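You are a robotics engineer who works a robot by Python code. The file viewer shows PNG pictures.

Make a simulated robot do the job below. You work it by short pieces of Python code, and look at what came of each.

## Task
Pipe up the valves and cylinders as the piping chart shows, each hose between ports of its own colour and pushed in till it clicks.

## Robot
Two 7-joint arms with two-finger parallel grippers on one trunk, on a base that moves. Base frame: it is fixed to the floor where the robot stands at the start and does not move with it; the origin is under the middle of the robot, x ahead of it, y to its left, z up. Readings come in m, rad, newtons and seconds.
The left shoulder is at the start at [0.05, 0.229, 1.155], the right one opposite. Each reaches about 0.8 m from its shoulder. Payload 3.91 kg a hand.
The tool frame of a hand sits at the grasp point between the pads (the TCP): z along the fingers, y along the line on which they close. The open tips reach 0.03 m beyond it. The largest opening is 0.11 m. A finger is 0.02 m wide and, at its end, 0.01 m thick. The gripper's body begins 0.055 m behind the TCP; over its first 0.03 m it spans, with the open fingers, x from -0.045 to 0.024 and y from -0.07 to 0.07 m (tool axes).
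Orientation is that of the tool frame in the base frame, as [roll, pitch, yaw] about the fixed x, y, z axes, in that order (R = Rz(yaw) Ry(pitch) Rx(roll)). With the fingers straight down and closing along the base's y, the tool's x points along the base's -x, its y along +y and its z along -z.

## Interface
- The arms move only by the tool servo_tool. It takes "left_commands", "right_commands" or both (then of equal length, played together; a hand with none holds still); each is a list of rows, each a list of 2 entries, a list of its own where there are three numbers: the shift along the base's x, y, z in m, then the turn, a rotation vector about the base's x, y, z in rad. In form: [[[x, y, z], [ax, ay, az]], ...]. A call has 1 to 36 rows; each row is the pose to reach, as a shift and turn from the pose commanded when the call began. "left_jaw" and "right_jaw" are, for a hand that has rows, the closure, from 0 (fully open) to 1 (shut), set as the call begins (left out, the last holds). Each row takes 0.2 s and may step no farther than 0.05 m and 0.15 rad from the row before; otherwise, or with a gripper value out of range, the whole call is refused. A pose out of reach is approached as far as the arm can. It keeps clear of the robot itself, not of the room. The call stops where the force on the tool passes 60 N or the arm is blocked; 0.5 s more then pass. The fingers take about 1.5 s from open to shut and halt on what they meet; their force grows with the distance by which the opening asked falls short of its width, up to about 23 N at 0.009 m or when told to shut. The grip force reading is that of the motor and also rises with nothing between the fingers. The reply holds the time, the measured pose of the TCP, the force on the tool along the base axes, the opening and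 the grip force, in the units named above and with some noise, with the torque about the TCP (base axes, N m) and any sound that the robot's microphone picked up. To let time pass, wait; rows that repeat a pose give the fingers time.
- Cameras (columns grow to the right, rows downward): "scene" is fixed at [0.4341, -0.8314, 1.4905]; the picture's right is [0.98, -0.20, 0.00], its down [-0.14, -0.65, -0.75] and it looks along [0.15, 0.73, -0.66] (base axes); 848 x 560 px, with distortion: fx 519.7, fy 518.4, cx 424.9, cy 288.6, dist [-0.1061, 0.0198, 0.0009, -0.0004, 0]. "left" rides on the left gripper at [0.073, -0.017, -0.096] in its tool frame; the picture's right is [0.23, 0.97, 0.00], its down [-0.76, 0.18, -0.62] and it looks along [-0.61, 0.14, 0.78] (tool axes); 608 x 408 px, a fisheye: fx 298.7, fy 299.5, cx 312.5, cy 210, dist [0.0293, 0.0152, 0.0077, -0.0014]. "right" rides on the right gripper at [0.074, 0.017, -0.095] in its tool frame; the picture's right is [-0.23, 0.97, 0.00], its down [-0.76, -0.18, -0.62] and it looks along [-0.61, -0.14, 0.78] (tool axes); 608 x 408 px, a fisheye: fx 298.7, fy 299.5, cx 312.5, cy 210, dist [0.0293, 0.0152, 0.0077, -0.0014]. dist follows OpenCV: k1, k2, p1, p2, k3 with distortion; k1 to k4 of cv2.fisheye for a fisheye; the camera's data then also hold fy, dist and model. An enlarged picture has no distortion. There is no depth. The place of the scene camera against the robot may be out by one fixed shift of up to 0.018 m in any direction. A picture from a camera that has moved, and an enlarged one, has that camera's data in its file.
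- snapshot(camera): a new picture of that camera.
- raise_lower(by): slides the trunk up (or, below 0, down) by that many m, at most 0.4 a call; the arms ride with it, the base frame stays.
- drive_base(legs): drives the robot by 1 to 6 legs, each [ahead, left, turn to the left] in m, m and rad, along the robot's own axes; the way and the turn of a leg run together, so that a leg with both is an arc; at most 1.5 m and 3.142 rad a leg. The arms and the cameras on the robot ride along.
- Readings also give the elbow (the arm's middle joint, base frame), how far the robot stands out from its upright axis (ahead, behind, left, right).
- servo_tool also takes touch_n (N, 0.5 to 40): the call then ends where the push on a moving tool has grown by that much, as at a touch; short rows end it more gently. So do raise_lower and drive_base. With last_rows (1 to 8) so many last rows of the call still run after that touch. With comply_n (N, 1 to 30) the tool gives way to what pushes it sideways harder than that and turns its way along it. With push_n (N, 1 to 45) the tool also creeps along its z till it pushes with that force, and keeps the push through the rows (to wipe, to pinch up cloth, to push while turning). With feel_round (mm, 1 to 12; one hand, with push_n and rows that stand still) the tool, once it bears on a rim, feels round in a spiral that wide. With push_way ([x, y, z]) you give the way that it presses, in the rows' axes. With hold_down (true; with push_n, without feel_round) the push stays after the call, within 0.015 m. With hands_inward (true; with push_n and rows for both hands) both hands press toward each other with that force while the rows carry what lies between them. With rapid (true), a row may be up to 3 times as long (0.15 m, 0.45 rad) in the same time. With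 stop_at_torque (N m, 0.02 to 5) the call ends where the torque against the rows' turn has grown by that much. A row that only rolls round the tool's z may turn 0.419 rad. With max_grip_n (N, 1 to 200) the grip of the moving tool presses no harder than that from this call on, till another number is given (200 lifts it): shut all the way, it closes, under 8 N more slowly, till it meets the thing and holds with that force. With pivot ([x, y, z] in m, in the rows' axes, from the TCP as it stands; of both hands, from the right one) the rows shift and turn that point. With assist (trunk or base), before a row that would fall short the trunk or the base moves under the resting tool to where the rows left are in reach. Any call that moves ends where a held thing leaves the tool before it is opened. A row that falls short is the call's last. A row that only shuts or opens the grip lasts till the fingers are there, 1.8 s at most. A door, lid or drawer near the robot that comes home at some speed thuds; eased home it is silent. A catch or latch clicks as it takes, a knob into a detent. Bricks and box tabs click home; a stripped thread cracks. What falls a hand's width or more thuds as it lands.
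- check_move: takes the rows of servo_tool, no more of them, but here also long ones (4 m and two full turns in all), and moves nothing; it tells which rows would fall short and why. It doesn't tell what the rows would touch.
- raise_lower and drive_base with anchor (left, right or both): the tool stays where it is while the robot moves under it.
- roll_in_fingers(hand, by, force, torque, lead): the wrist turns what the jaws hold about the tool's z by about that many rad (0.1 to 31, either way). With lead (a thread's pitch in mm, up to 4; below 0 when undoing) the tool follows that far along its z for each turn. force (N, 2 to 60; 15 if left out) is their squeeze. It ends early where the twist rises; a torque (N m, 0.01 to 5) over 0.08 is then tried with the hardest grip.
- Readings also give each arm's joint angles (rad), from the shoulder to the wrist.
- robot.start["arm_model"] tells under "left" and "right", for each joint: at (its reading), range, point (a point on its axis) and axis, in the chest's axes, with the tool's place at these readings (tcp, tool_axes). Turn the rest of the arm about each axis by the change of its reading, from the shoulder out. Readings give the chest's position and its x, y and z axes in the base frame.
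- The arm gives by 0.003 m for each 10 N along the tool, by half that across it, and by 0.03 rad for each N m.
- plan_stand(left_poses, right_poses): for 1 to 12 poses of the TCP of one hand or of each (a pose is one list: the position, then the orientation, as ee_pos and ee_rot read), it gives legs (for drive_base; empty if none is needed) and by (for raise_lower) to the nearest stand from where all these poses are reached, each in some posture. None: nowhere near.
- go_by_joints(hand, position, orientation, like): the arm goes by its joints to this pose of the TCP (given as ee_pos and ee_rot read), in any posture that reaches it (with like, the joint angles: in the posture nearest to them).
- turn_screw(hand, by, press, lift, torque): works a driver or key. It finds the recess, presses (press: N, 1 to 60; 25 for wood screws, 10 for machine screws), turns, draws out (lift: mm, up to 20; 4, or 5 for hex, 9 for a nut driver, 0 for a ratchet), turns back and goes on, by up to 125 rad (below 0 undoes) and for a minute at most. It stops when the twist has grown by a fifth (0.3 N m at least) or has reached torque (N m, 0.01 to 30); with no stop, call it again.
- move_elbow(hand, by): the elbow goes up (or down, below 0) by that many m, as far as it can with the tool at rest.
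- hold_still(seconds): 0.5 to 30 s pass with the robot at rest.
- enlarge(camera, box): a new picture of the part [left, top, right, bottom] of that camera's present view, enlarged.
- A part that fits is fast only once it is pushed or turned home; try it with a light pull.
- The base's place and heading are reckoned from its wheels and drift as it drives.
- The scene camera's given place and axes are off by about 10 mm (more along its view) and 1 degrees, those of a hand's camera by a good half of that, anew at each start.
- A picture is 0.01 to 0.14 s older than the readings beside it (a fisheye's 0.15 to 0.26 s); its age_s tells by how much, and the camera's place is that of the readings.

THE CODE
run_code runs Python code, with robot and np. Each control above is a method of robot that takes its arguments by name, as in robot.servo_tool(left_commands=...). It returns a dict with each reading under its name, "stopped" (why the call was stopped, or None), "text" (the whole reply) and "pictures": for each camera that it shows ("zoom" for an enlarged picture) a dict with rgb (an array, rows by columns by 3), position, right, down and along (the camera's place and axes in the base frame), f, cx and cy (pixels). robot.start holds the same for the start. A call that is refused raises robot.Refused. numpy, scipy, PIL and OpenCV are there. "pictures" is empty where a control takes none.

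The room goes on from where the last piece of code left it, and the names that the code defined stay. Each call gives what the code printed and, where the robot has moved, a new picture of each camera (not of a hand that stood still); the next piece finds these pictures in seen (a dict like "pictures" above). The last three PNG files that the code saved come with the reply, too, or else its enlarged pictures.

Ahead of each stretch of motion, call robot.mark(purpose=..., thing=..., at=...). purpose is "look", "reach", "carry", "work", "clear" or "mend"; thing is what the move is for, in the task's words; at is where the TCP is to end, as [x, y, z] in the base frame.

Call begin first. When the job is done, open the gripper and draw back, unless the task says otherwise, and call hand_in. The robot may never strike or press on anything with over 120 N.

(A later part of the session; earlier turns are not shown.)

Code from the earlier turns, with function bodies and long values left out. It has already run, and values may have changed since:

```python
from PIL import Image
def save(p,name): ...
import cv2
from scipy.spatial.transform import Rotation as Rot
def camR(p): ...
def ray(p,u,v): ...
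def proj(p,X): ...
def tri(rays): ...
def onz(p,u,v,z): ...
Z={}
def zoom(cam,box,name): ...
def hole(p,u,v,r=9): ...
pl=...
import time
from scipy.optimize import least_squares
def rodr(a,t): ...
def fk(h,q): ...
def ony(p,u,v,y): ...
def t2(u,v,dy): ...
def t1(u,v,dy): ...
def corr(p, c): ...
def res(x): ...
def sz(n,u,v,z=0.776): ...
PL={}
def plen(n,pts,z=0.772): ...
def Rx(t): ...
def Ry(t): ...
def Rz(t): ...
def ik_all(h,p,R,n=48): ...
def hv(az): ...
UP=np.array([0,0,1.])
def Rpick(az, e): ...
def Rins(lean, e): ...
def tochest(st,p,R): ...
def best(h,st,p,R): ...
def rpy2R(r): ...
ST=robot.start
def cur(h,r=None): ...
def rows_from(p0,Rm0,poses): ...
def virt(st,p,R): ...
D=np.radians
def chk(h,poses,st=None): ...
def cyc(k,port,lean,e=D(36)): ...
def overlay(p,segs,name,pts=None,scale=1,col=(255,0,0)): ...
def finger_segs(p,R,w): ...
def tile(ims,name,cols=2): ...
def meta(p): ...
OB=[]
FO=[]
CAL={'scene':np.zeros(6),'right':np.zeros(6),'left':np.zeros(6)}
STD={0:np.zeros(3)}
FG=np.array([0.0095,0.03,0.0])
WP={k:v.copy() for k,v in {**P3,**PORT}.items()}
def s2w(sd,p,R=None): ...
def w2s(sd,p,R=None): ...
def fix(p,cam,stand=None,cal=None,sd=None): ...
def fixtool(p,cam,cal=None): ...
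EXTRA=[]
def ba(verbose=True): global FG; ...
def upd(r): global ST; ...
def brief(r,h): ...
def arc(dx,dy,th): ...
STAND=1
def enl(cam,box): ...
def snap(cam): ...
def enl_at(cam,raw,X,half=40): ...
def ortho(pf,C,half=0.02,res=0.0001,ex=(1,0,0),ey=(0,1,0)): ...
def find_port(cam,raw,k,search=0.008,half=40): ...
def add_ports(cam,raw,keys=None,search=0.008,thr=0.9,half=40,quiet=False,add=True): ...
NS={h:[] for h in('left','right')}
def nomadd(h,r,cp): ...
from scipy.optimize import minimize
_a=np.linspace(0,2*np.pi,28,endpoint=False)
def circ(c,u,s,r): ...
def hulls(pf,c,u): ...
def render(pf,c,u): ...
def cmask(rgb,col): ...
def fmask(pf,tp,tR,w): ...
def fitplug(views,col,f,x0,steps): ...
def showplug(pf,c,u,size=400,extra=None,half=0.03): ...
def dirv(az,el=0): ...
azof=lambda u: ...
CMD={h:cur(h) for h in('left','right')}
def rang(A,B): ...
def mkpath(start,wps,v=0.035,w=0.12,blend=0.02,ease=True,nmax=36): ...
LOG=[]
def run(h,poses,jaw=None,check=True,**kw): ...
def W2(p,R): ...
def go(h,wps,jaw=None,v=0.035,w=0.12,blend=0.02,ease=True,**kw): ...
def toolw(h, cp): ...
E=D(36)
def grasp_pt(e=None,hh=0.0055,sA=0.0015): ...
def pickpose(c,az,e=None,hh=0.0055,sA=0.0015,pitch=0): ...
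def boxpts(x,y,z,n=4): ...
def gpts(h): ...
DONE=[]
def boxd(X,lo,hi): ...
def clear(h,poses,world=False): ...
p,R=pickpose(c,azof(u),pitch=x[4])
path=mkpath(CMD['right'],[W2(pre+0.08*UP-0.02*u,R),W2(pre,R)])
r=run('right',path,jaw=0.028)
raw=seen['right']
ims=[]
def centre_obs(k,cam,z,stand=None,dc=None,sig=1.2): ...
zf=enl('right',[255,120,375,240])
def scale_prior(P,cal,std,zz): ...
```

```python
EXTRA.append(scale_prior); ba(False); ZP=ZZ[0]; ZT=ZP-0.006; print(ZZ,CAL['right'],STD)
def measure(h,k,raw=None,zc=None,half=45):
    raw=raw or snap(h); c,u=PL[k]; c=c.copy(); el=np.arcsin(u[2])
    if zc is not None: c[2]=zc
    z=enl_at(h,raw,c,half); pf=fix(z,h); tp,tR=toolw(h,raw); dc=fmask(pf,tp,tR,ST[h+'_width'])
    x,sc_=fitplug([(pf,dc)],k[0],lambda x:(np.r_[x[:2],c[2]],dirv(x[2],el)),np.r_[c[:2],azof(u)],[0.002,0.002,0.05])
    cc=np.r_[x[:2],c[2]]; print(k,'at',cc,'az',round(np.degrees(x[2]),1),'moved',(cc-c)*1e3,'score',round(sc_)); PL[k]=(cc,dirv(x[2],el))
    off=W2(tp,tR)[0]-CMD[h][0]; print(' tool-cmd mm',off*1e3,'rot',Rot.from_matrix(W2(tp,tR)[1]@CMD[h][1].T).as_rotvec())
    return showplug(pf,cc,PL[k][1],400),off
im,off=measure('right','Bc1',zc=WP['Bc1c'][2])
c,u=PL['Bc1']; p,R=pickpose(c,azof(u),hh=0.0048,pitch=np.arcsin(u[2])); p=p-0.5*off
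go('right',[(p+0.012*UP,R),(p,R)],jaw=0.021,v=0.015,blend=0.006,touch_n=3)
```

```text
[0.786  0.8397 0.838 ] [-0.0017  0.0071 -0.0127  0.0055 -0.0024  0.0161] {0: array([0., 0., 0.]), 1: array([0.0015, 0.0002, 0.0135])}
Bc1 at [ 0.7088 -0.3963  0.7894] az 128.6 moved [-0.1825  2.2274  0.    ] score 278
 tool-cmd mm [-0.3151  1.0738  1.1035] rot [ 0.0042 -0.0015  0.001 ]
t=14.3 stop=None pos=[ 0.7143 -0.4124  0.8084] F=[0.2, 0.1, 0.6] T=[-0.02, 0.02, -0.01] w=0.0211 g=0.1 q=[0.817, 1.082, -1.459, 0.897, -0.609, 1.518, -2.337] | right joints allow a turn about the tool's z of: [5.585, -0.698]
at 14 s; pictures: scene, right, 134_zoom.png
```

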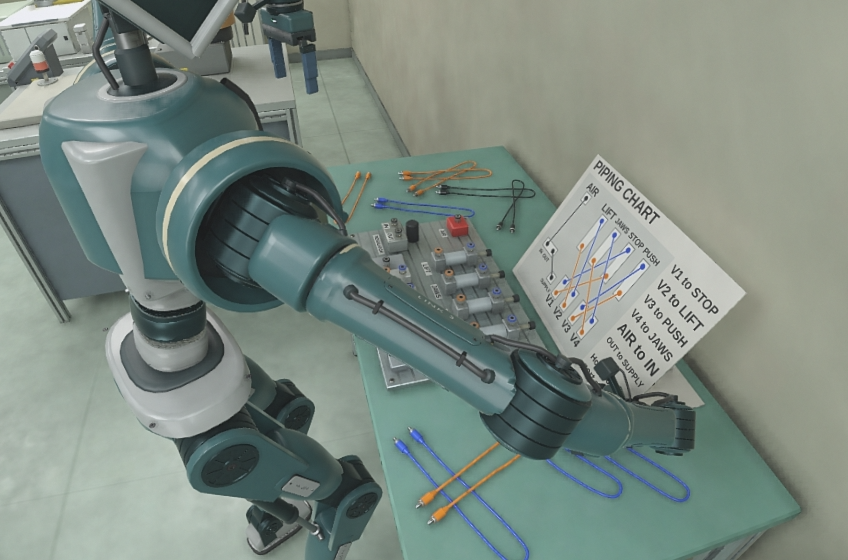

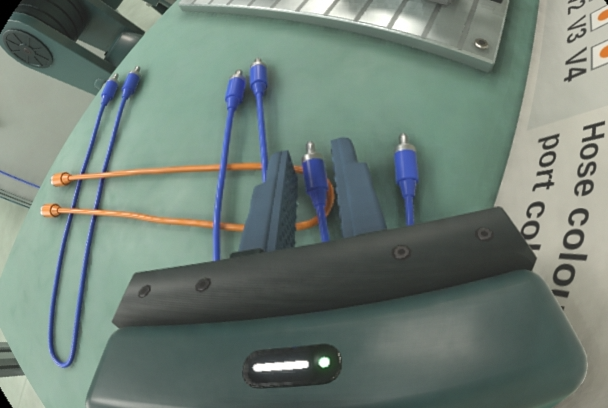

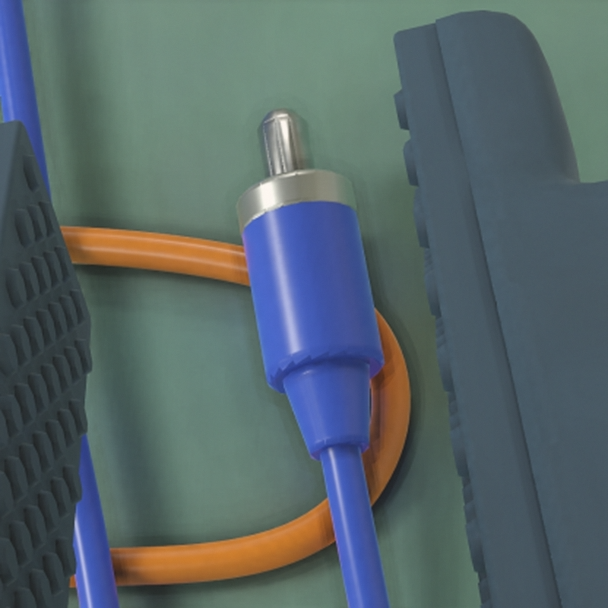

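```python
raw=seen['right']; nomadd('right',ST,raw)
im,off=measure('right','Bc1',raw); tp,tR=toolw('right',raw); print('in tool',tR.T@(PL['Bc1'][0]-tp),'want',grasp_pt(hh=0.0048),tR.T@PL['Bc1'][1])
G0=tR.T@(PL['Bc1'][0]-tp)
if np.linalg.norm(G0-grasp_pt(hh=0.0048))<0.002:
    run('right',[CMD['right']],jaw=0.0)
def utool(a): return np.array([np.sin(a),0,np.cos(a)])
def inhand(h,col,g0,a0=None,free=True):
    a0=E if a0 is None else a0
    raw=snap(h); q=proj(fixtool(raw,h),g0)[0]; z=enl(h,[q[0]-45,q[1]-45,q[0]+45,q[1]+45]); pf=fixtool(z,h)
    dc=fmask(pf,np.zeros(3),np.eye(3),ST[h+'_width']+0.001)
    return z,pf,dc
z,pf,dc=inhand('right','B',G0)
tile([im,showplug(pf,G0*[1,0,1],utool(E),400,half=0.022),Image.fromarray(z['rgb']).resize((400,400))],'o.png',3)
```

```text
Bc1 at [ 0.7073 -0.3966  0.7894] az 128.6 moved [-1.5195 -0.3351  0.    ] score 289
 tool-cmd mm [ 0.2195 -0.1417  1.0361] rot [ 0.0036 -0.0014  0.0011]
in tool [-0.0064 -0.0013  0.0276] want [-0.0067  0.      0.0262] [0.5862 0.0014 0.8102]
t=15.1 stop=None pos=[ 0.7143 -0.4124  0.8086] F=[0.4, 1.0, -0.1] T=[-0.02, -0.03, 0.02] w=0.0103 g=23.2 q=[0.82, 1.084, -1.461, 0.901, -0.614, 1.515, -2.33] | right joints allow a turn about the tool's z of: [5.585, -0.698]
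at 15 s; pictures: scene, right, o.png
```

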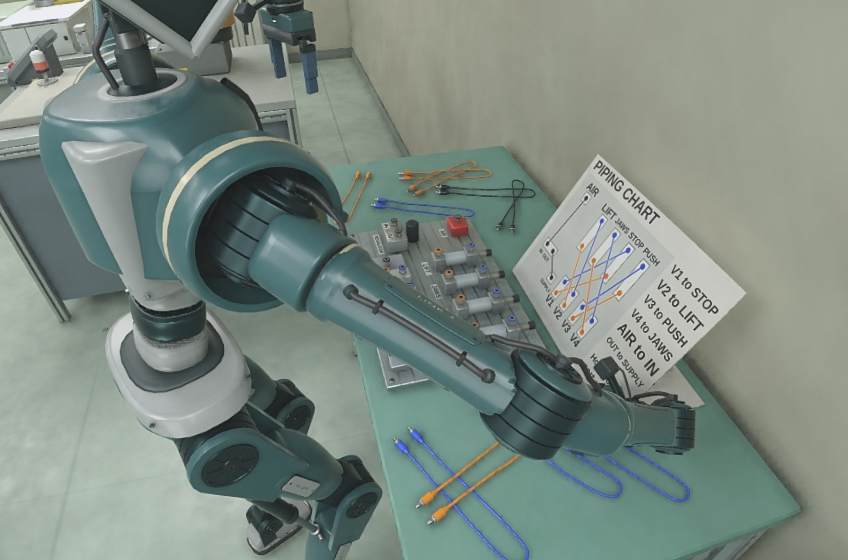

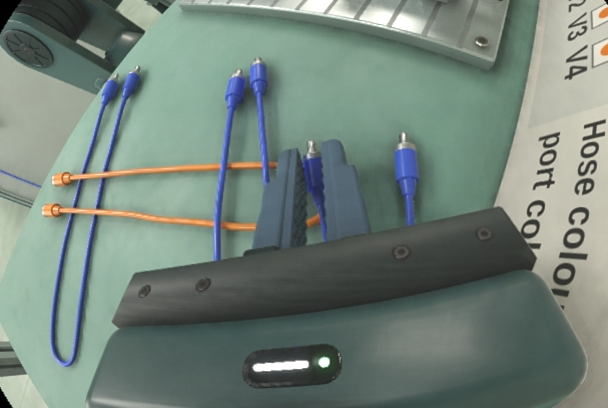

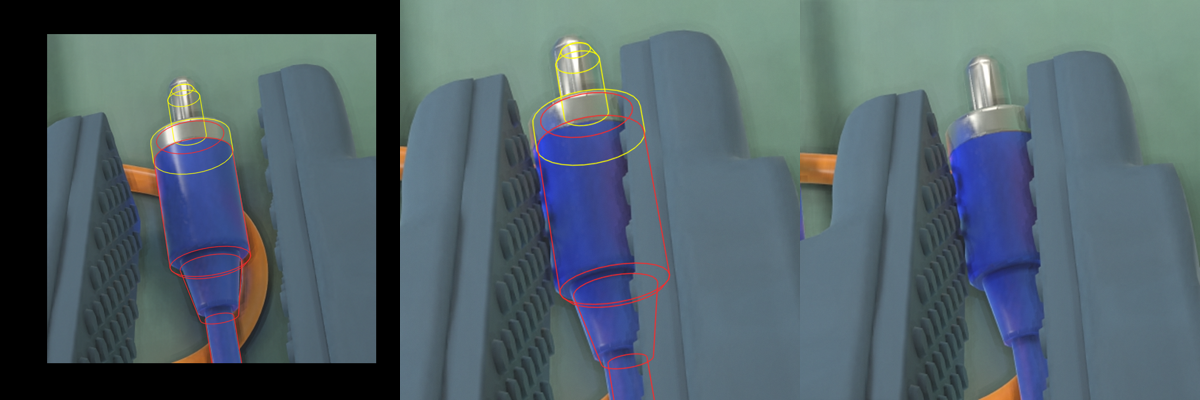

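```python
HELD=dict(g=G0*[1,0,1],a=E)
def inspose(port,lean,dz,dxy=(0,0)):
    R=Rins(D(lean),HELD['a']); return WP[port]+[dxy[0],dxy[1],0.0194+dz]-R@HELD['g'],R
def cmdw(h): return s2w(STD[STAND],*CMD[h])
def slerp(A,B,t): return Rot.from_rotvec(t*Rot.from_matrix(B@A.T).as_rotvec()).as_matrix()@A
p0,Rp=cmdw('right'); pi_,Ri=inspose('V4b',150,0.006)
wps=[(p0+0.04*UP,Rp),(np.r_[(0.7*p0+0.3*pi_)[:2],0.915],slerp(Rp,Ri,0.35)),(pi_+0.035*UP,Ri),(pi_,Ri)]
path=mkpath(CMD['right'],[W2(*x) for x in wps],v=0.03,w=0.11,blend=0.015); print(len(path),clear('right',path))
robot.mark(purpose='carry',thing='blue hose to V4',at=list(map(float,path[-1][0])))
r=run('right',path)
```

```text
19 {'chart': 0.0241, 'table': 0.0309, 'panel': 0.0691}
t=19.3 stop=None pos=[ 0.5355 -0.1999  0.8855] F=[0.5, 0.4, -0.3] T=[0.01, 0.0, -0.01] w=0.0107 g=22.6 q=[1.367, 0.356, -2.021, 2.21, -2.155, 1.908, -0.173] | right joints allow a turn about the tool's z of: [3.142, -3.142]
at 19 s; pictures: scene, right
```

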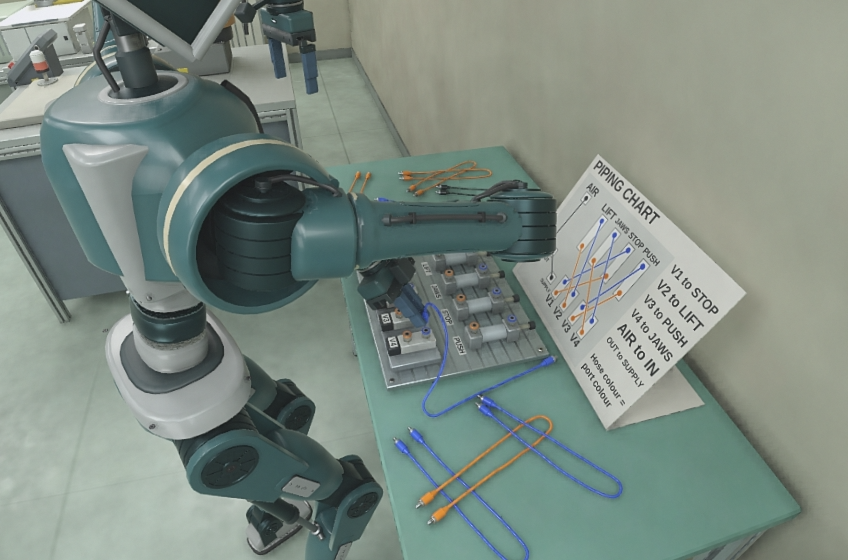

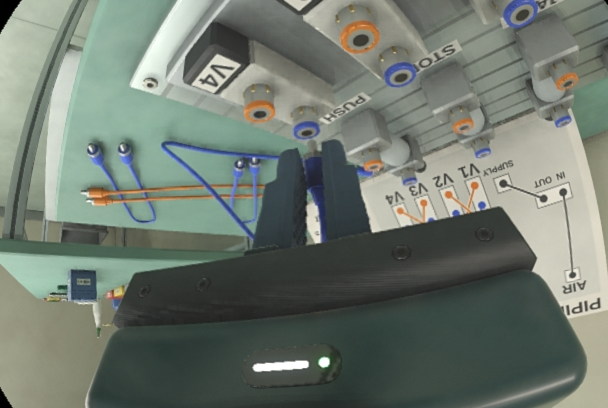

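```python
raw=seen['right']; nomadd('right',ST,raw)
a=add_ports('right',raw,keys=['V4b','V4o','V3b','V3o','V2b','PUSHo','STOPo','JAWSo'],search=0.006,thr=0.85,half=45)
tp,tR=toolw('right',raw); print('tool-cmd',(W2(tp,tR)[0]-CMD['right'][0])*1e3,Rot.from_matrix(W2(tp,tR)[1]@CMD['right'][1].T).as_rotvec())
c=tp+tR@HELD['g']; u=tR@utool(HELD['a']); print('tip-port',(c+0.0194*u-WP['V4b'])*1e3,u)
ring=lambda P,r:P+r*np.c_[np.cos(_a),np.sin(_a),0*_a]
ims=[]
for cam in('right','scene','left'):
    z=enl_at(cam,snap(cam),c+0.012*u,45 if cam=='right' else 30)
    if z is None: continue
    pf=fix(z,cam); ims.append(showplug(pf,c+0.0*u,u,600,extra=[ring(WP['V4b'],0.0033),ring(WP['V4b'],0.0076)],half=0.036))
tile(ims,'o.png',3)
```

```text
right V4b(-1.5,0.5|0.94) V4o(-1.1,0.2|0.95) V3b(-1.2,-0.0|0.97) V3o(-0.8,-0.2|0.97) V2b(-0.9,-0.3|0.97) PUSHo(-3.9,1.4|0.93) STOPo(-3.5,0.1|0.96) JAWSo(-2.7,-0.9|0.95)
tool-cmd [-0.2338  2.0648  0.4328] [-0.001   0.0011  0.001 ]
tip-port [-0.2912  2.0418  6.4239] [-0.0011 -0.001  -1.    ]
at 19 s; pictures: o.png
```

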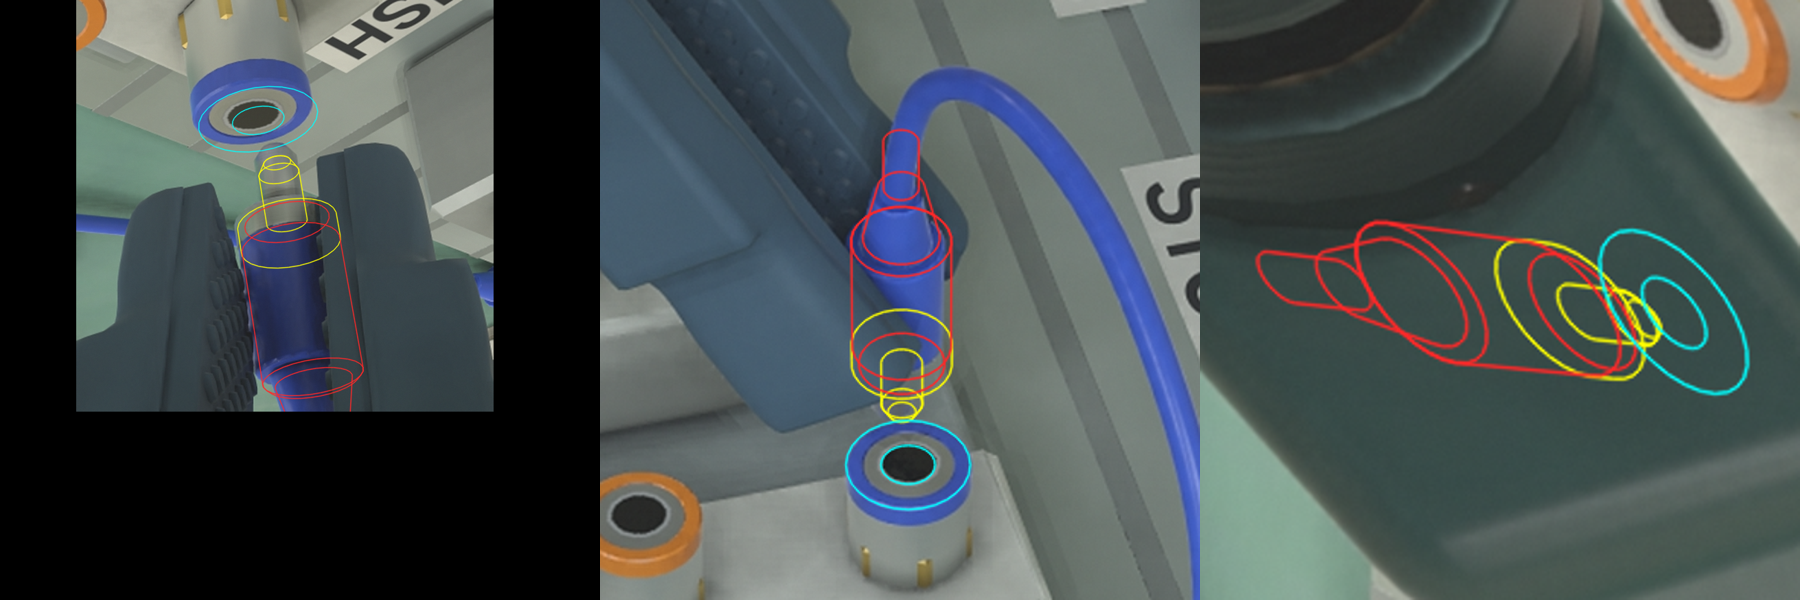

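```python
import inspect, types
def patch_const(fn,old,new):
    def rec(co):
        return co.replace(co_consts=tuple(rec(c) if isinstance(c,types.CodeType) else (new if (isinstance(c,float) and c==old) else c) for c in co.co_consts))
    fn.__code__=rec(fn.__code__)
VS=0.0006
def ba(verbose=True):
    global FG,ZZ
    pn=sorted(set(o[3] for o in OB)); sk=[k for k in STD if k!=0]; groups={}
    for o in OB: groups.setdefault((o[0],o[1],tuple(np.round(o[2]['position'],6)),tuple(np.round(o[2]['along'],6))),[]).append(o)
    G=[]
    for key,os_ in groups.items():
        nn=[camR(o[2]).T@ray(o[2],*o[4])[1] for o in os_]
        G.append((key[0],key[1],os_[0][2],[pn.index(o[3]) for o in os_],np.array(nn),np.array([o[5]/o[2]['f']*d[2] for o,d in zip(os_,nn)]),os_))
    x0=np.r_[CAL['scene'],CAL['right'],CAL['left'],FG,ZZ,np.concatenate([STD[k] for k in sk]),np.concatenate([WP[k] for k in pn]),np.zeros(6*len(G))]
    def un(x):
        cal={'scene':x[:6],'right':x[6:12],'left':x[12:18]}; std={0:np.zeros(3)}; i=24
        for k in sk: std[k]=x[i:i+3]; i+=3
        return cal,x[18:21],x[21:24],std,x[i:i+3*len(pn)].reshape(-1,3),x[i+3*len(pn):].reshape(-1,6)
    X0_=np.array([WP[k] for k in pn])
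    def f(x,det=False):
        cal,fg,zz,std,X,dv=un(x); r=[];det_=[]
        for gi,(cam,st_,m,idx,nn,sg,os_) in enumerate(G):
            q=fix(m,cam,cal=cal,sd=std[st_]); c=(X[idx]-q['position']-dv[gi,:3])@camR(q); c=c+np.cross(dv[gi,3:],c); dist=np.linalg.norm(c,axis=1); c/=dist[:,None]
            ee=((c-nn)/np.hypot(sg,0.0001/dist)[:,None]); nr=np.linalg.norm(ee,axis=1); r.append((ee/((1+(nr/2.5)**2)**0.25)[:,None]).ravel())
            if det: det_+=[(round(float(a),1),cam,st_,o[3]) for a,o in zip(nr,os_)]
        ft={h:None for h in('left','right')}
        for h,m,sx,sy,w,uv in FO: r.append((proj(fixtool(m,h,cal),[sx*fg[0],sy*(w/2+fg[2]),fg[1]])[0]-uv)/(3.0*m['f']/1800))
        P=dict(zip(pn,X)); e_=[]
        for k,Xk in P.items():
            if k[0]=='V': e_.append((Xk[2]-zz[1])/0.0001)
            elif k[:4] in('JAWS','STOP','PUSH','LIFT'): e_.append((Xk[2]-zz[2])/0.0001)
            elif k in pl: e_.append((Xk[2]-zz[0])/0.001)
        for g in EXTRA: e_+=list(g(P,cal,std,zz))
        r+=[e_,(X-X0_).ravel()/0.05,cal['scene'][:3]/0.008,cal['scene'][3:]/0.012,cal['right'][:3]/0.006,cal['right'][3:]/0.009,cal['left'][:3]/0.006,cal['left'][3:]/0.009,(fg-[0.0095,0.03,0])/[0.0007,0.0005,0.0003],dv[:,:3].ravel()/VS,dv[:,3:].ravel()/0.0015]
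        for k in sk: r.append(std[k]/[0.02,0.02,0.03])
        return det_ if det else np.concatenate(r)
    s=least_squares(f,x0,x_scale=0.001,max_nfev=8)
    cal,FG,zz,std,X,dv=un(s.x); CAL.update({k:v.copy() for k,v in cal.items()}); STD.update({k:v.copy() for k,v in std.items()}); WP.update(dict(zip(pn,X.copy()))); ZZ=zz.copy()
    if verbose:
        print('cost',round(s.cost,1),'FG',FG,'z',zz,'stands',STD)
        for k in CAL: print(k,CAL[k])
        print('shifts',[(g[0][0],np.round(d*1e3,1).tolist()) for g,d in zip(G,dv)][-7:]); print('worst',sorted(f(s.x,True))[::-1][:4])
t0=time.time(); ba(); print(time.time()-t0)
def locate(h,raw,found):
    """tool pose in the world from the ports seen in this view"""
    tp,tR=toolw(h,raw)
    if not found: return tp,tR
    ks=list(found); fz=[fixtool(meta(found[k]['z']),h) for k in ks]; dirs=np.array([ray(f,*found[k]['uv'])[1] for f,k in zip(fz,ks)]); o=fz[0]['position']; X=np.array([WP[k] for k in ks])
    def f(x):
        R=Rot.from_rotvec(x[3:]).as_matrix()@tR; c=(X-tp-x[:3])@R-o; d=np.linalg.norm(c,axis=1)[:,None]
        return np.r_[((c-dirs*d)/np.hypot(0.00012,0.0004*d)).ravel(),x[:3]/0.0012,x[3:]/0.002]
    s=least_squares(f,np.zeros(6),x_scale=0.001,loss='soft_l1',f_scale=2); print(' locate',len(ks),'shift',s.x*1e3,'cost',round(s.cost,1))
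    return tp+s.x[:3],Rot.from_rotvec(s.x[3:]).as_matrix()@tR
tp,tR=locate('right',raw,a)
z,pf,dc=inhand('right','B',HELD['g'])
def fh(x): return x[:3],Rz(x[4])@utool(x[3])
x,sc_=fitplug([(pf,dc)],'B',fh,np.r_[HELD['g'],HELD['a'],0],[0.001,0.0005,0.001,0.03,0.03]); print('in hand',x,sc_,HELD)
g,ut=fh(x); print('tip-port',(tp+tR@(g+0.0194*ut)-WP['V4b'])*1e3,tR@ut)
zs=enl_at('scene',snap('scene'),tp+tR@g,30)
tile([showplug(pf,g,ut,600,half=0.025),showplug(fix(zs,'scene'),tp+tR@g,tR@ut,600,half=0.03)],'o.png',2)
```

```text
cost 34.6 FG [0.0098 0.0299 0.0004] z [0.7856 0.8394 0.8373] stands {0: array([0., 0., 0.]), 1: array([0.0023, 0.0006, 0.0139])}
scene [-0.0104  0.0091 -0.0074  0.0156  0.0071  0.0125]
right [-0.0016  0.0069 -0.0126  0.0032 -0.0014  0.0156]
left [-0.0078 -0.0005 -0.0048 -0.0042  0.0004  0.0097]
shifts [('s', [-0.1, -0.1, -0.0, -0.2, -0.1, -0.2]), ('r', [-0.0, -0.1, -0.3, -1.2, 0.5, 0.2]), ('l', [0.1, 0.1, 0.3, 0.6, -0.1, 1.1]), ('r', [-0.1, 0.7, -0.4, -1.0, -0.9, -0.4]), ('l', [0.1, -0.5, 0.1, -0.5, 0.1, -0.5]), ('r', [0.1, -0.4, 0.3, -0.0, 0.9, -0.3]), ('r', [-0.1, 0.2, -0.0, 1.9, -0.9, -0.8])]
worst [(1.2, 'right', 0, 'Oa1b'), (1.2, 'right', 0, 'Ba2c'), (1.1, 'right', 0, 'Ba1c'), (1.1, 'left', 0, 'Od2b')]
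4.6110594272613525
 locate 8 shift [ 0.0414  0.2407  0.2228 -0.6623 -2.4598  0.329 ] cost 1.1
in hand [-29.528   -6.9611  47.5833  -1.0102  -3.347 ] 4516.048123227089 {'g': array([-0.0064, -0.    ,  0.0276]), 'a': np.float64(0.6283185307179586)}
tip-port [ 41487.7785 -31906.9572 -21001.0692] [-0.3954  0.0273 -0.9181]
Traceback (most recent call last):
  File "code33", line 62, in <module>
    tile([showplug(pf,g,ut,600,half=0.025),showplug(fix(zs,'scene'),tp+tR@g,tR@ut,600,half=0.03)],'o.png',2)
                                                    ~~~^^^^^^^^^^^^
  File "code17", line 22, in fix
    c=(cal or CAL)[cam]; Rc=camR(p); pos=np.array(p['position'])+Rc@c[:3]; Rc=Rc@Rot.from_rotvec(c[3:]).as_matrix()
                            ~~~~^^^
  File "code3", line 5, in camR
    def camR(p): return np.array([p['right'],p['down'],p['along']]).T  # cam->base
                                  ~^^^^^^^^^
TypeError: 'NoneType' object is not subscriptable
at 19 s; pictures: 161_zoom.png
```

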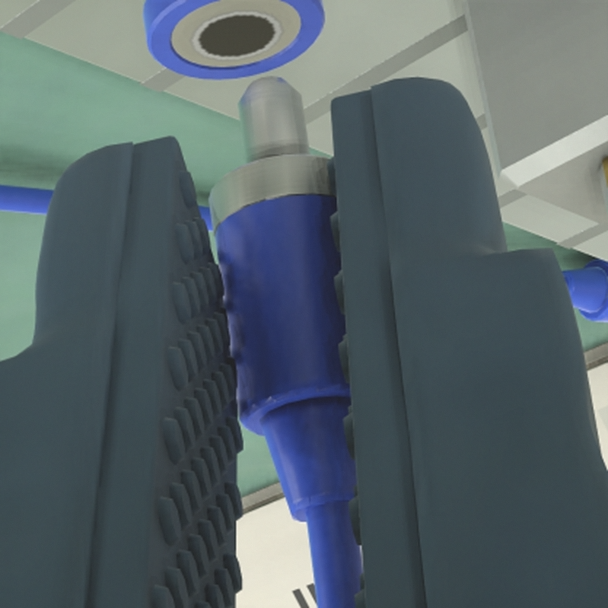

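```python
def fitplug(views,col,f,x0,steps,prior=None):
    x0=np.array(x0,float); steps=np.array(steps,float); W=[]
    for pf,dc in views:
        w=2*cmask(pf['rgb'],col)-1
        if dc is not None: w[dc]=0
        W.append(w.astype(np.float32)*((f(x0)[0]-pf['position'])@pf['along']/pf['f']*1e3)**2/255)
    def cost(y):
        c,u=f(x0+y*steps); v=-sum(float((render(pf,c,u)*w).sum()) for (pf,dc),w in zip(views,W))
        return v+(0 if prior is None else 0.5*np.sum((y*steps/np.array(prior))**2))
    y=np.zeros(len(x0))
    for sc_ in(1.5,0.5,0.2):
        o=minimize(cost,y,method='Nelder-Mead',options=dict(initial_simplex=np.vstack([y,y+sc_*np.eye(len(y))]),xatol=0.02,fatol=0.02,maxfev=400)); y=o.x
    return x0+y*steps,-o.fun
def fit_inhand(h,col,tp=None,tR=None,scene=False):
    g0,a0=HELD['g'],HELD['a']; z,pf,dc=inhand(h,col,g0); u0=utool(a0); n0=np.array([np.cos(a0),0,-np.sin(a0)]); views=[(pf,dc)]
    def fh(x):
        u=utool(a0+x[3])+[0,x[4],0]; return g0+x[0]*u0+x[1]*n0+[0,x[2],0],u/np.linalg.norm(u)
    if scene:
        zs=fix(enl_at('scene',snap('scene'),tp+tR@g0,30),'scene'); dcs=fmask(zs,tp,tR,ST[h+'_width'])
        q=dict(zs); q['position']=tR.T@(zs['position']-tp); q['right'],q['down'],q['along']=(tR.T@camR(zs)).T; views.append((q,None))
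    x,sc_=fitplug(views,col,fh,np.zeros(5),[0.001,0.001,0.0005,0.05,0.02],prior=[0.002,0.0005,0.001,0.05,0.03])
    g,u=fh(x); print(' in hand: ds,dh,dy mm',x[:3]*1e3,'pitch,yaw deg',np.degrees(x[3:]),'score',round(sc_))
    return g,u,views
g,ut,views=fit_inhand('right','B'); print('tip-port',(tp+tR@(g+0.0194*ut)-WP['V4b'])*1e3,tR@ut)
zs=enl_at('scene',snap('scene'),tp+tR@g,30)
tile([showplug(views[0][0],g,ut,600,half=0.025),showplug(fix(zs,'scene'),tp+tR@g,tR@ut,600,half=0.03)],'o.png',2)
```

```text
in hand: ds,dh,dy mm [-0.0414 -0.1196 -0.0416] pitch,yaw deg [0.3034 0.7713] score 203
tip-port [-0.0355  2.3659  7.065 ] [ 0.0035  0.0126 -0.9999]
at 19 s; pictures: o.png
```

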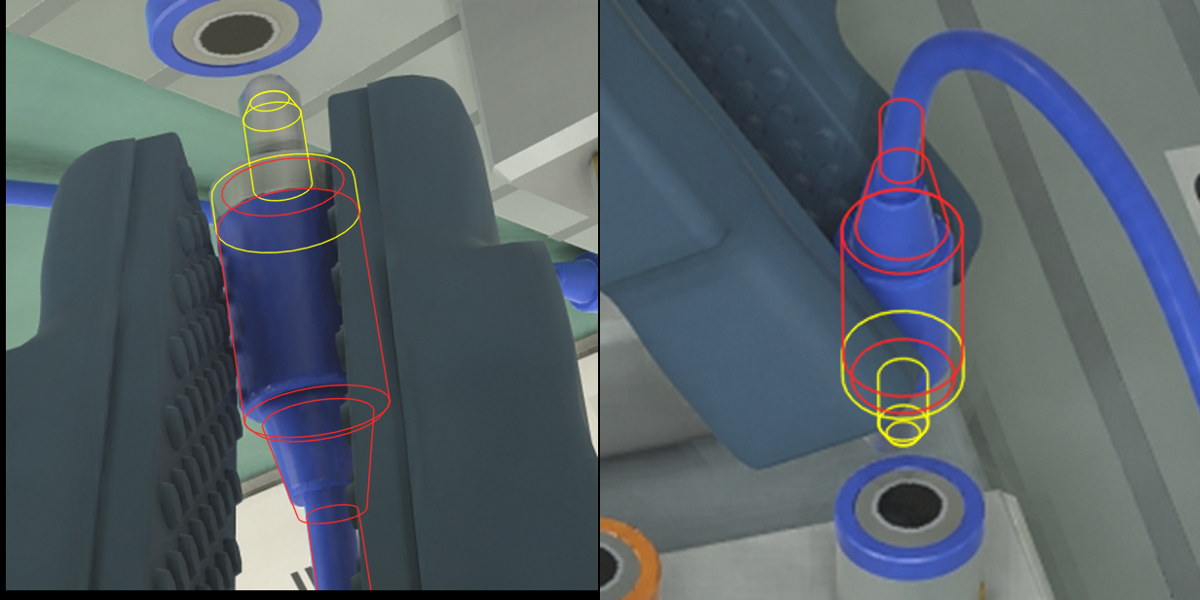

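```python
q=proj(fixtool(raw,'right'),g+0.004*ut)[0]; zz_=enl('right',[q[0]-40,q[1]-40,q[0]+40,q[1]+40])
def straight(pf,g,u,n,res=0.00005,ls=(-0.022,0.024),w=0.009):
    # picture laid on the plane through the plug's axis that faces the camera; axis runs to the right
    v=g-pf['position']; ey=np.cross(v,u); ey/=np.linalg.norm(ey)
    A,B=np.meshgrid(np.arange(ls[0],ls[1],res),np.arange(-w,w,res)); X=g+A.reshape(-1,1)*u+B.reshape(-1,1)*ey
    uv=proj(pf,X).astype(np.float32).reshape(*A.shape,2); return cv2.remap(np.ascontiguousarray(pf['rgb']),uv[...,0],uv[...,1],cv2.INTER_CUBIC),ey
o,ey=straight(views[0][0],g,ut,None)
o2,_=straight(fix(zs,'scene'),tp+tR@g,tR@ut,None)
def boost(o): 
    x=o.astype(float); lo,hi=np.percentile(x,1),np.percentile(x,99.5); return (np.clip((x-lo)/(hi-lo),0,1)**0.8*255).astype('uint8')
tile([Image.fromarray(boost(o)),Image.fromarray(boost(o2))],'o.png',1)
```

```text
at 19 s; pictures: o.png
```

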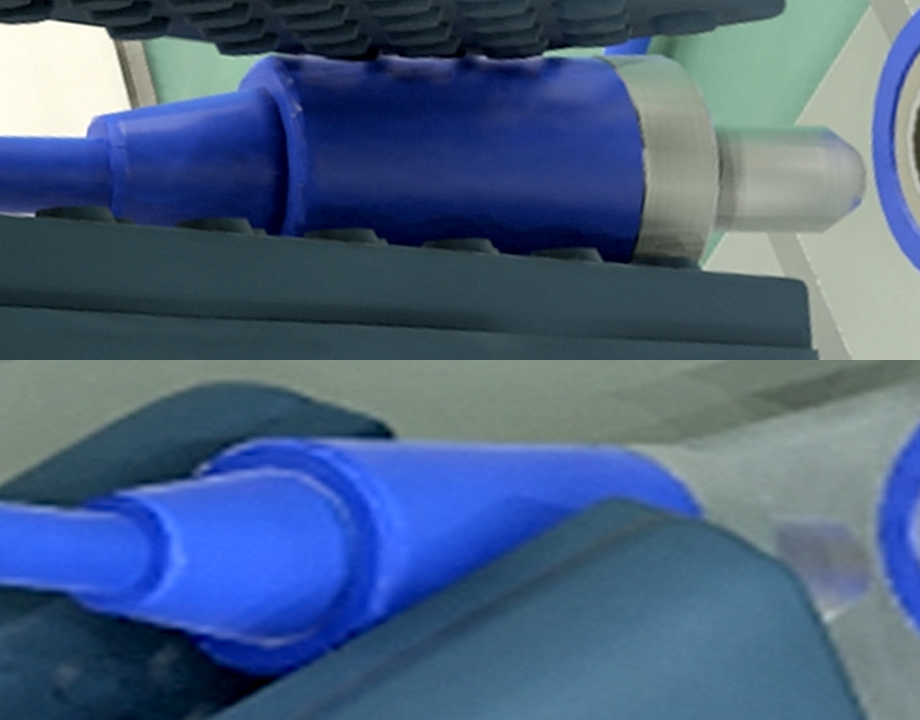

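```python
TIP=0.0206
PARTS=[(-0.026,0.0021,-0.0186,0.0021,1),(-0.0186,0.0028,-0.0105,0.0046,1),(-0.0105,0.0054,-0.0099,0.006,1),(-0.0099,0.006,0.0072,0.006,1),(0.0072,0.0061,0.0106,0.0061,0),(0.0106,0.0052,0.0107,0.0052,1),(0.0107,0.0026,0.0184,0.0026,0),(0.0184,0.0026,0.0202,0.0015,0),(0.0202,0.0015,0.0206,0.0006,0)]
def inspose(port,lean,dz,dxy=(0,0)):
    R=Rins(D(lean),HELD['a']); return WP[port]+[dxy[0],dxy[1],TIP+dz]-R@HELD['g'],R
err=tp+tR@(g+TIP*ut)-WP['V4b']+[-0.0006,0.0002,0]; print(err)
p0,Rc=cmdw('right'); pz=p0-err   # commanded place for tip at the hole's mouth
poses=[W2(pz+dz*UP,Rc) for dz in(0.004,0.002,0.0,-0.002,-0.004,-0.006,-0.008,-0.010,-0.012)]
robot.mark(purpose='work',thing='blue hose into V4',at=list(map(float,poses[-2][0])))
z0=ST['right_ee_pos'][2]-err[2]
r=run('right',poses,touch_n=7,check=False); print('depth mm',(z0-r['right_ee_pos'][2])*1e3)
def look(h,port,name='o.png'):
    ims=[]
    for cam in(h,'scene'):
        z=enl_at(cam,snap(cam),WP[port]+0.008*UP,50 if cam==h else 35)
        if z is not None:
            im=Image.fromarray(z['rgb']); s_=min(im.size); im=im.crop(((im.width-s_)//2,(im.height-s_)//2,(im.width+s_)//2,(im.height+s_)//2)).resize((450,450)); ims.append(im)
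    tile(ims,name,2)
look('right','V4b')
```

```text
[-0.0006  0.0026  0.0059]
t=21.3 stop=stopped in row 8 (right hand): the force on the tool changed by as much as was asked; the commanded pose now lies on the row's line, as far along as the tool got pos=[ 0.5379 -0.2035  0.8729] F=[-0.2, -0.2, -1.1] T=[0.02, 0.0, -0.01] w=0.0107 g=22.8 q=[1.457, 0.302, -2.138, 2.199, -2.11, 1.801, -0.105] | right joints allow a turn about the tool's z of: [3.142, -3.142] stopped in row 8 (right hand): the force on the tool changed by as much as was asked; the commanded pose now lies on the row's line, as far along as the tool got
depth mm 6.734926172880851
at 21 s; pictures: scene, right, o.png
```

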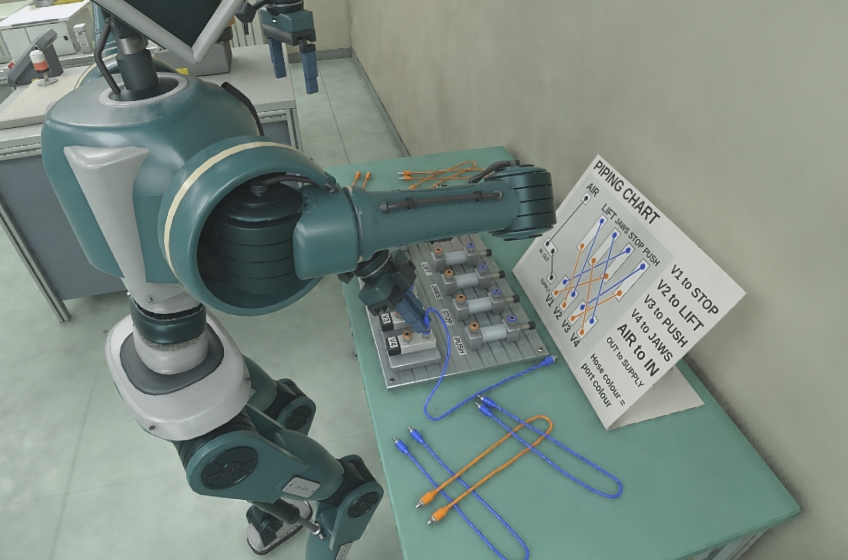

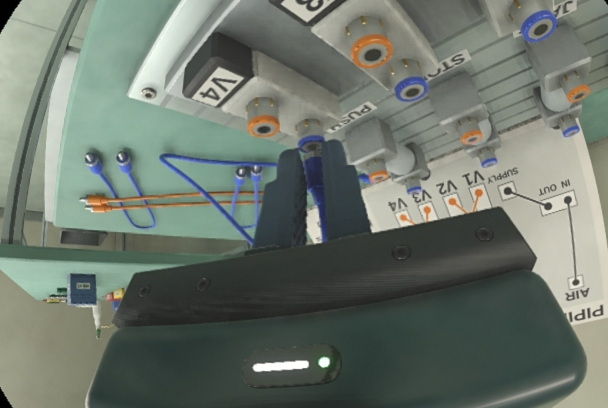

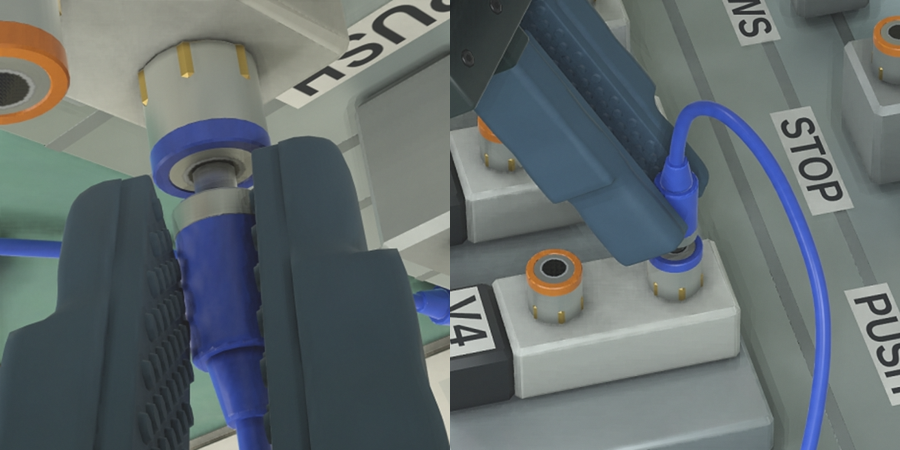

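```python
print(LOG[-1]['text'][-400:])
# the command stays on the row's line
p1=poses[0][0].copy(); p1[2]=ST['right_ee_pos'][2]; CMD['right']=(p1,poses[0][1])
ps=[(p1-UP*d,poses[0][1]) for d in np.arange(1,9)*0.0015]
r=run('right',ps,touch_n=20,check=False); print('depth mm',(z0-r['right_ee_pos'][2])*1e3); print(r.keys())
look('right','V4b')
```

```text
17, 0.086]
robot x, y, heading: [0.1991, -0.2093, 0.465]
stands out: [0.415, 0.295, 0.526, 0.373]
chest position: [0.1995, -0.2095, 1.1972]
chest axes: [[0.8924, 0.4513, 0.0], [-0.4513, 0.8924, 0.0001], [0.0001, 0.0, 1.0]]
stops so far: 1
stopped in row 8 (right hand): the force on the tool changed by as much as was asked; the commanded pose now lies on the row's line, as far along as the tool got
t=23.1 stop=None pos=[ 0.5376 -0.2041  0.8681] F=[0.0, -1.3, 15.9] T=[-0.22, -0.28, -0.03] w=0.0107 g=22.9 q=[1.445, 0.293, -2.147, 2.182, -2.121, 1.799, -0.105] | right joints allow a turn about the tool's z of: [3.316, -3.142] heard: snap
depth mm 11.534926172880876
dict_keys(['stopped', 'text', 'clock', 'left_ee_pos', 'left_ee_rot', 'left_contact_force', 'left_ft_torque', 'left_width', 'left_gripper_force', 'left_joint angles', 'left_elbow', 'right_ee_pos', 'right_ee_rot', 'right_contact_force', 'right_ft_torque', 'right_width', 'right_gripper_force', 'right_joint angles', 'right_elbow', "right joints allow a turn about the tool's z of", 'trunk travel left (down, up)', 'robot x, y, heading', 'stands out', 'chest position', 'chest axes', 'heard', 'stops so far', 'pictures'])
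at 23 s; pictures: scene, right, o.png
```

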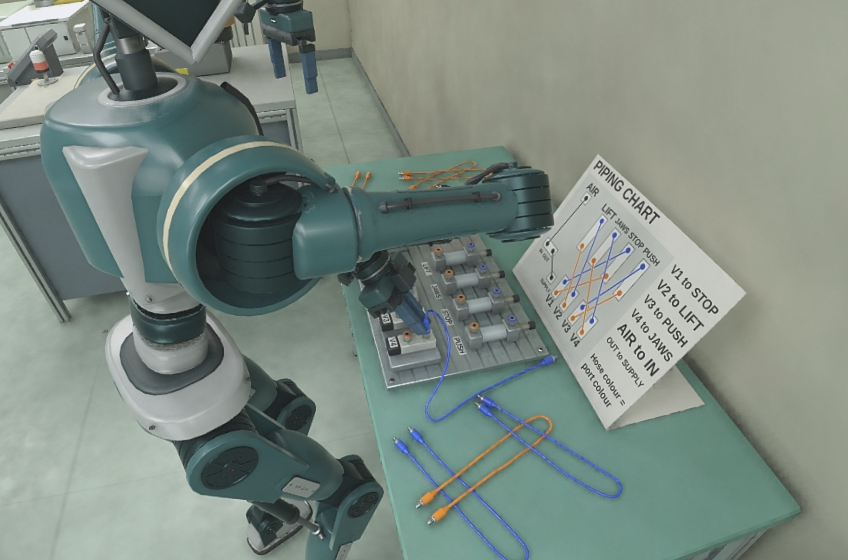

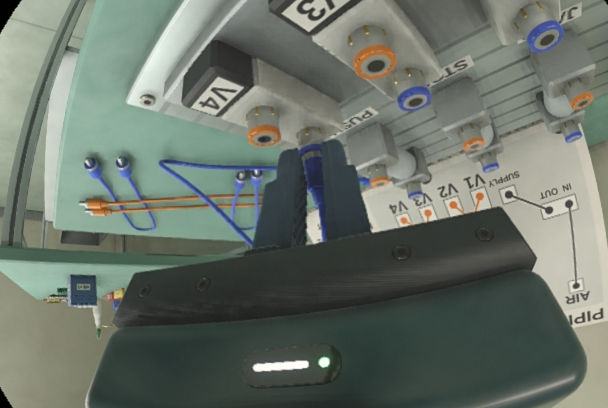

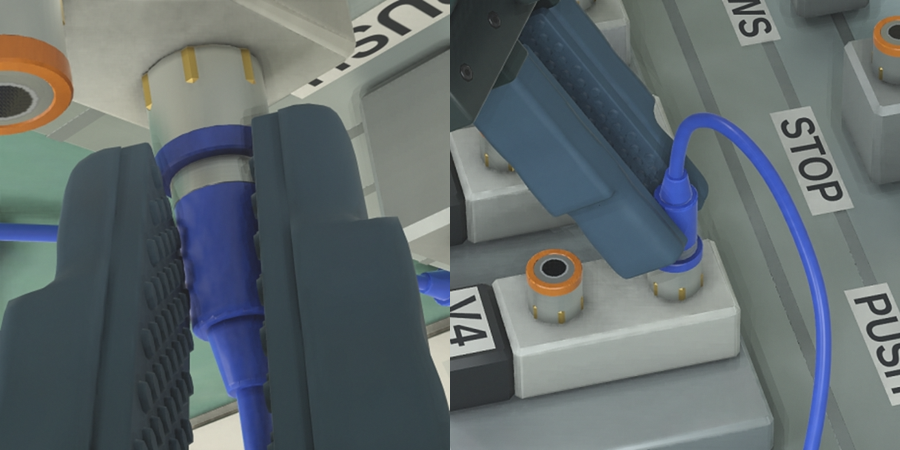

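```python
zs_=r['right_ee_pos'][2]; pc,Rc=CMD['right']
r=run('right',[(np.r_[pc[:2],zs_-0.002],Rc),(np.r_[pc[:2],zs_+0.0028],Rc)],check=False); print('rose mm',(r['right_ee_pos'][2]-zs_)*1e3)
DONE.append('V4b')
z1=enl('scene',[490,325,590,395]); z2=enl('scene',[400,290,620,440])
tile([Image.fromarray(z1['rgb']),Image.fromarray(z2['rgb'])],'o.png',1)
```

```text
t=23.7 stop=None pos=[ 0.5381 -0.2045  0.8686] F=[3.3, -0.1, -8.5] T=[0.1, 0.06, 0.07] w=0.0107 g=23.1 q=[1.452, 0.305, -2.142, 2.194, -2.117, 1.787, -0.11] | right joints allow a turn about the tool's z of: [3.142, -3.142]
rose mm 0.500000000000056
at 24 s; pictures: scene, o.png
```

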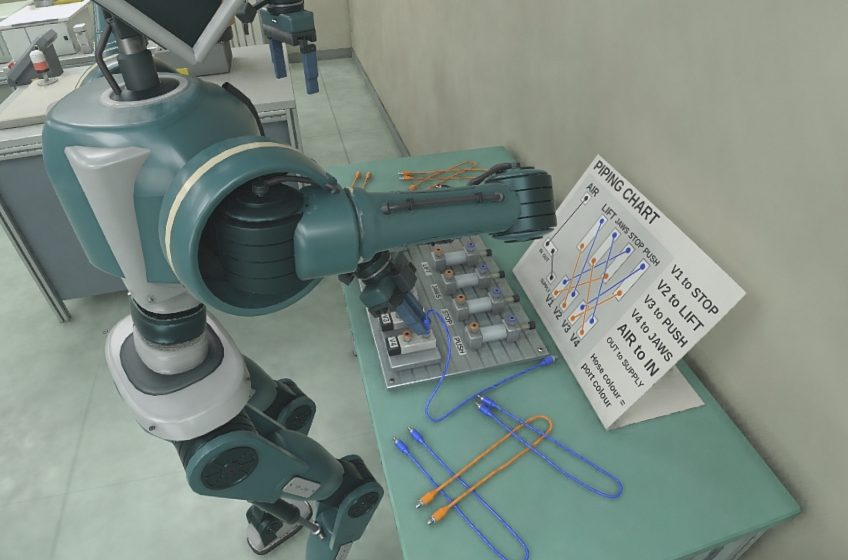

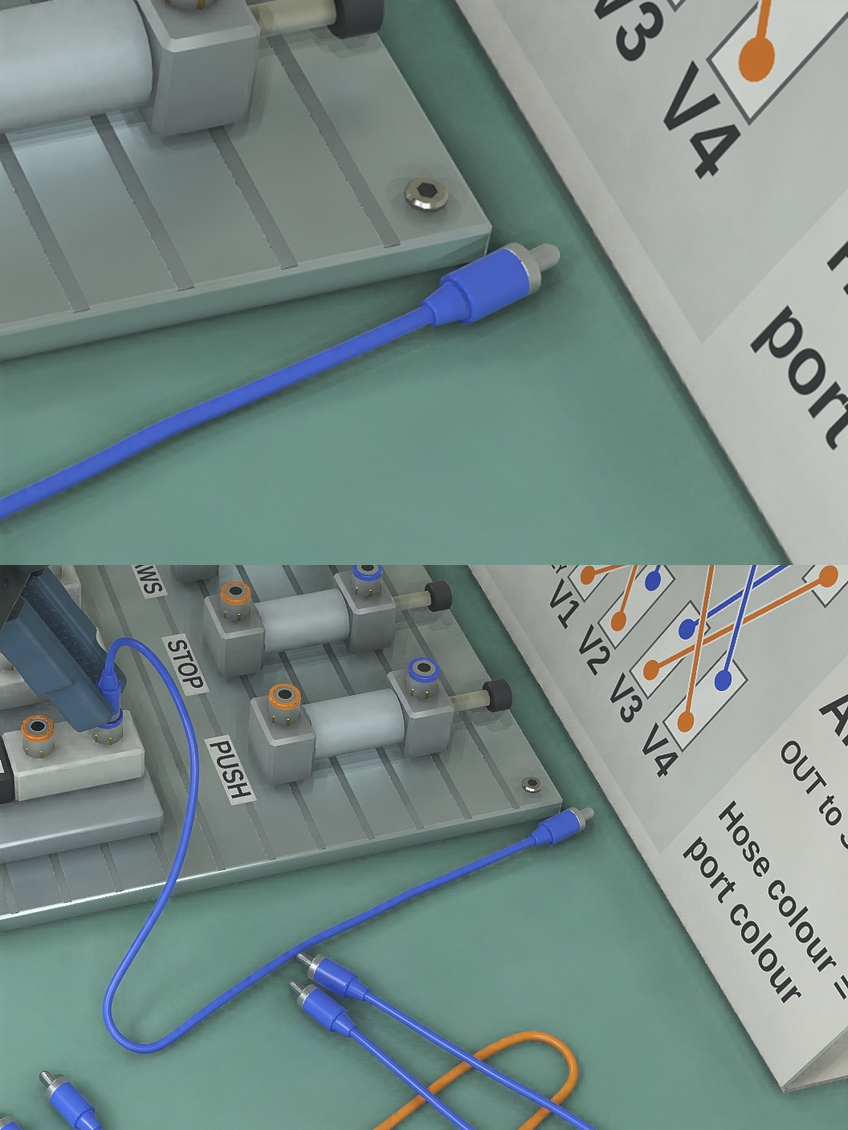

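```python
pf=fix(z1,'scene'); ZT=0.7797; ZP=0.7857
t,b=onz(pf,557,251,ZP),onz(pf,428,313,ZP); u=(t-b)/np.linalg.norm(t-b)
x,sc_=fitplug([(pf,None)],'B',lambda x:(np.r_[x[:2],ZP],dirv(x[2])),np.r_[((t+b)/2)[:2],azof(u)],[0.001,0.001,0.03]); c=np.r_[x[:2],ZP]; u=dirv(x[2]); PL['Bc2']=(c,u); print(c,np.degrees(x[2]),sc_)
n=np.cross(UP,u)
def sn(X): return np.round([(X-c)@u*1e3,(X-c)@n*1e3],1)
for zt in(0.7897,0.7917): print('edge',zt,onz(pf,491,230,zt),sn(onz(pf,491,230,zt)),onz(pf,0,329,zt),sn(onz(pf,0,329,zt)))
print('edge bottom',onz(pf,0,360,ZT),onz(pf,440,268,ZT))
print('hose',[sn(onz(pf,*q,z_)) for q,z_ in(((380,335),0.785),((300,372),0.784),((200,411),0.7825),((100,460),0.782))])
o=ortho(pf,c-0.02*u,half=0.05,res=0.0002,ex=u,ey=-n); Image.fromarray(o).save('o.png')
PANEL_A,PANEL_B=onz(pf,491,230,0.7897),onz(pf,0,329,0.7897)
```

```text
[ 0.7682 -0.2862  0.7857] 17.010440604697337 289.43278162572255
edge 0.7897 [ 0.7737 -0.2742  0.7897] [8.8 9.8] [ 0.6559 -0.2776  0.7897] [-104.8   41. ]
edge 0.7917 [ 0.7727 -0.2759  0.7917] [7.3 8.6] [ 0.6553 -0.2792  0.7917] [-105.9   39.7]
edge bottom [ 0.6565 -0.2782  0.7797] [ 0.7628 -0.2744  0.7797]
hose [array([-29.7,   0.7]), array([-51.1,   1.6]), array([-76.1,   4.6]), array([-103. ,    4.7])]
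at 24 s; pictures: o.png
```

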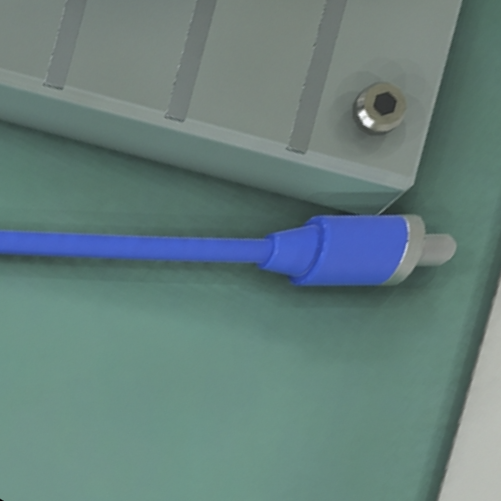

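```python
def release(h,port):
    robot.mark(purpose='clear',thing='hose at '+port,at=list(map(float,CMD[h][0]-0.04*CMD[h][1][:,2])))
    pc,Rc=CMD[h]; return run(h,[(pc-0.002*UP,Rc)]*2,jaw=0.021,check=False)
release('right','V4b')
p0,R0_=cmdw('right'); c,u=PL['Bc2']; n=np.cross(UP,u)
p,R=pickpose(c,azof(u),sA=-0.024); p=p-0.0063*n; pre=p+0.035*UP
w1=p0-0.035*R0_[:,2]+0.015*UP
wps=[(p0-0.02*R0_[:,2]+0.005*UP,R0_),(w1+0.02*UP,R0_),(np.r_[(0.5*w1+0.5*pre)[:2],0.96],slerp(R0_,R,0.6)),(pre+0.05*UP,R),(pre,R)]
path=mkpath(CMD['right'],[W2(*x) for x in wps],v=0.04,w=0.135,blend=0.012); print(len(path),clear('right',path),clear('right',[(p,R)],True))
robot.mark(purpose='reach',thing='blue hose, second plug',at=list(map(float,W2(p,R)[0])))
r=run('right',path)
```

```text
t=24.4 stop=None pos=[ 0.5361 -0.204   0.8693] F=[0.0, 1.2, 0.0] T=[-0.01, 0.0, -0.01] w=0.0203 g=0.0 q=[1.45, 0.302, -2.142, 2.194, -2.119, 1.792, -0.105] | right joints allow a turn about the tool's z of: [3.142, -3.142]
24 {'chart': 0.1316, 'table': 0.0568, 'panel': 0.0302, 'plugs': 0.0725} {'chart': 0.1148, 'table': 0.0218, 'panel': 0.0181, 'plugs': 0.078}
Traceback (most recent call last):
  File "code40", line 12, in <module>
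    r=run('right',path)
  File "code23", line 78, in run
    if 'every row is in reach' not in ck: raise RuntimeError(ck)
                                          ^^^^^^^^^^^^^^^^^^^^^^
RuntimeError: right hand would fall short: row 12, 13, 14, 15, 18, 19, 20, 21, 22, 23, 24 (row 12: joint 4 at its end (1 is at the shoulder); short by 0.005 m and 0.07 rad; another posture of the arm reaches the last pose; with assist the robot looks for a place from which the rows are in reach)
at 24 s; pictures: scene, right
```

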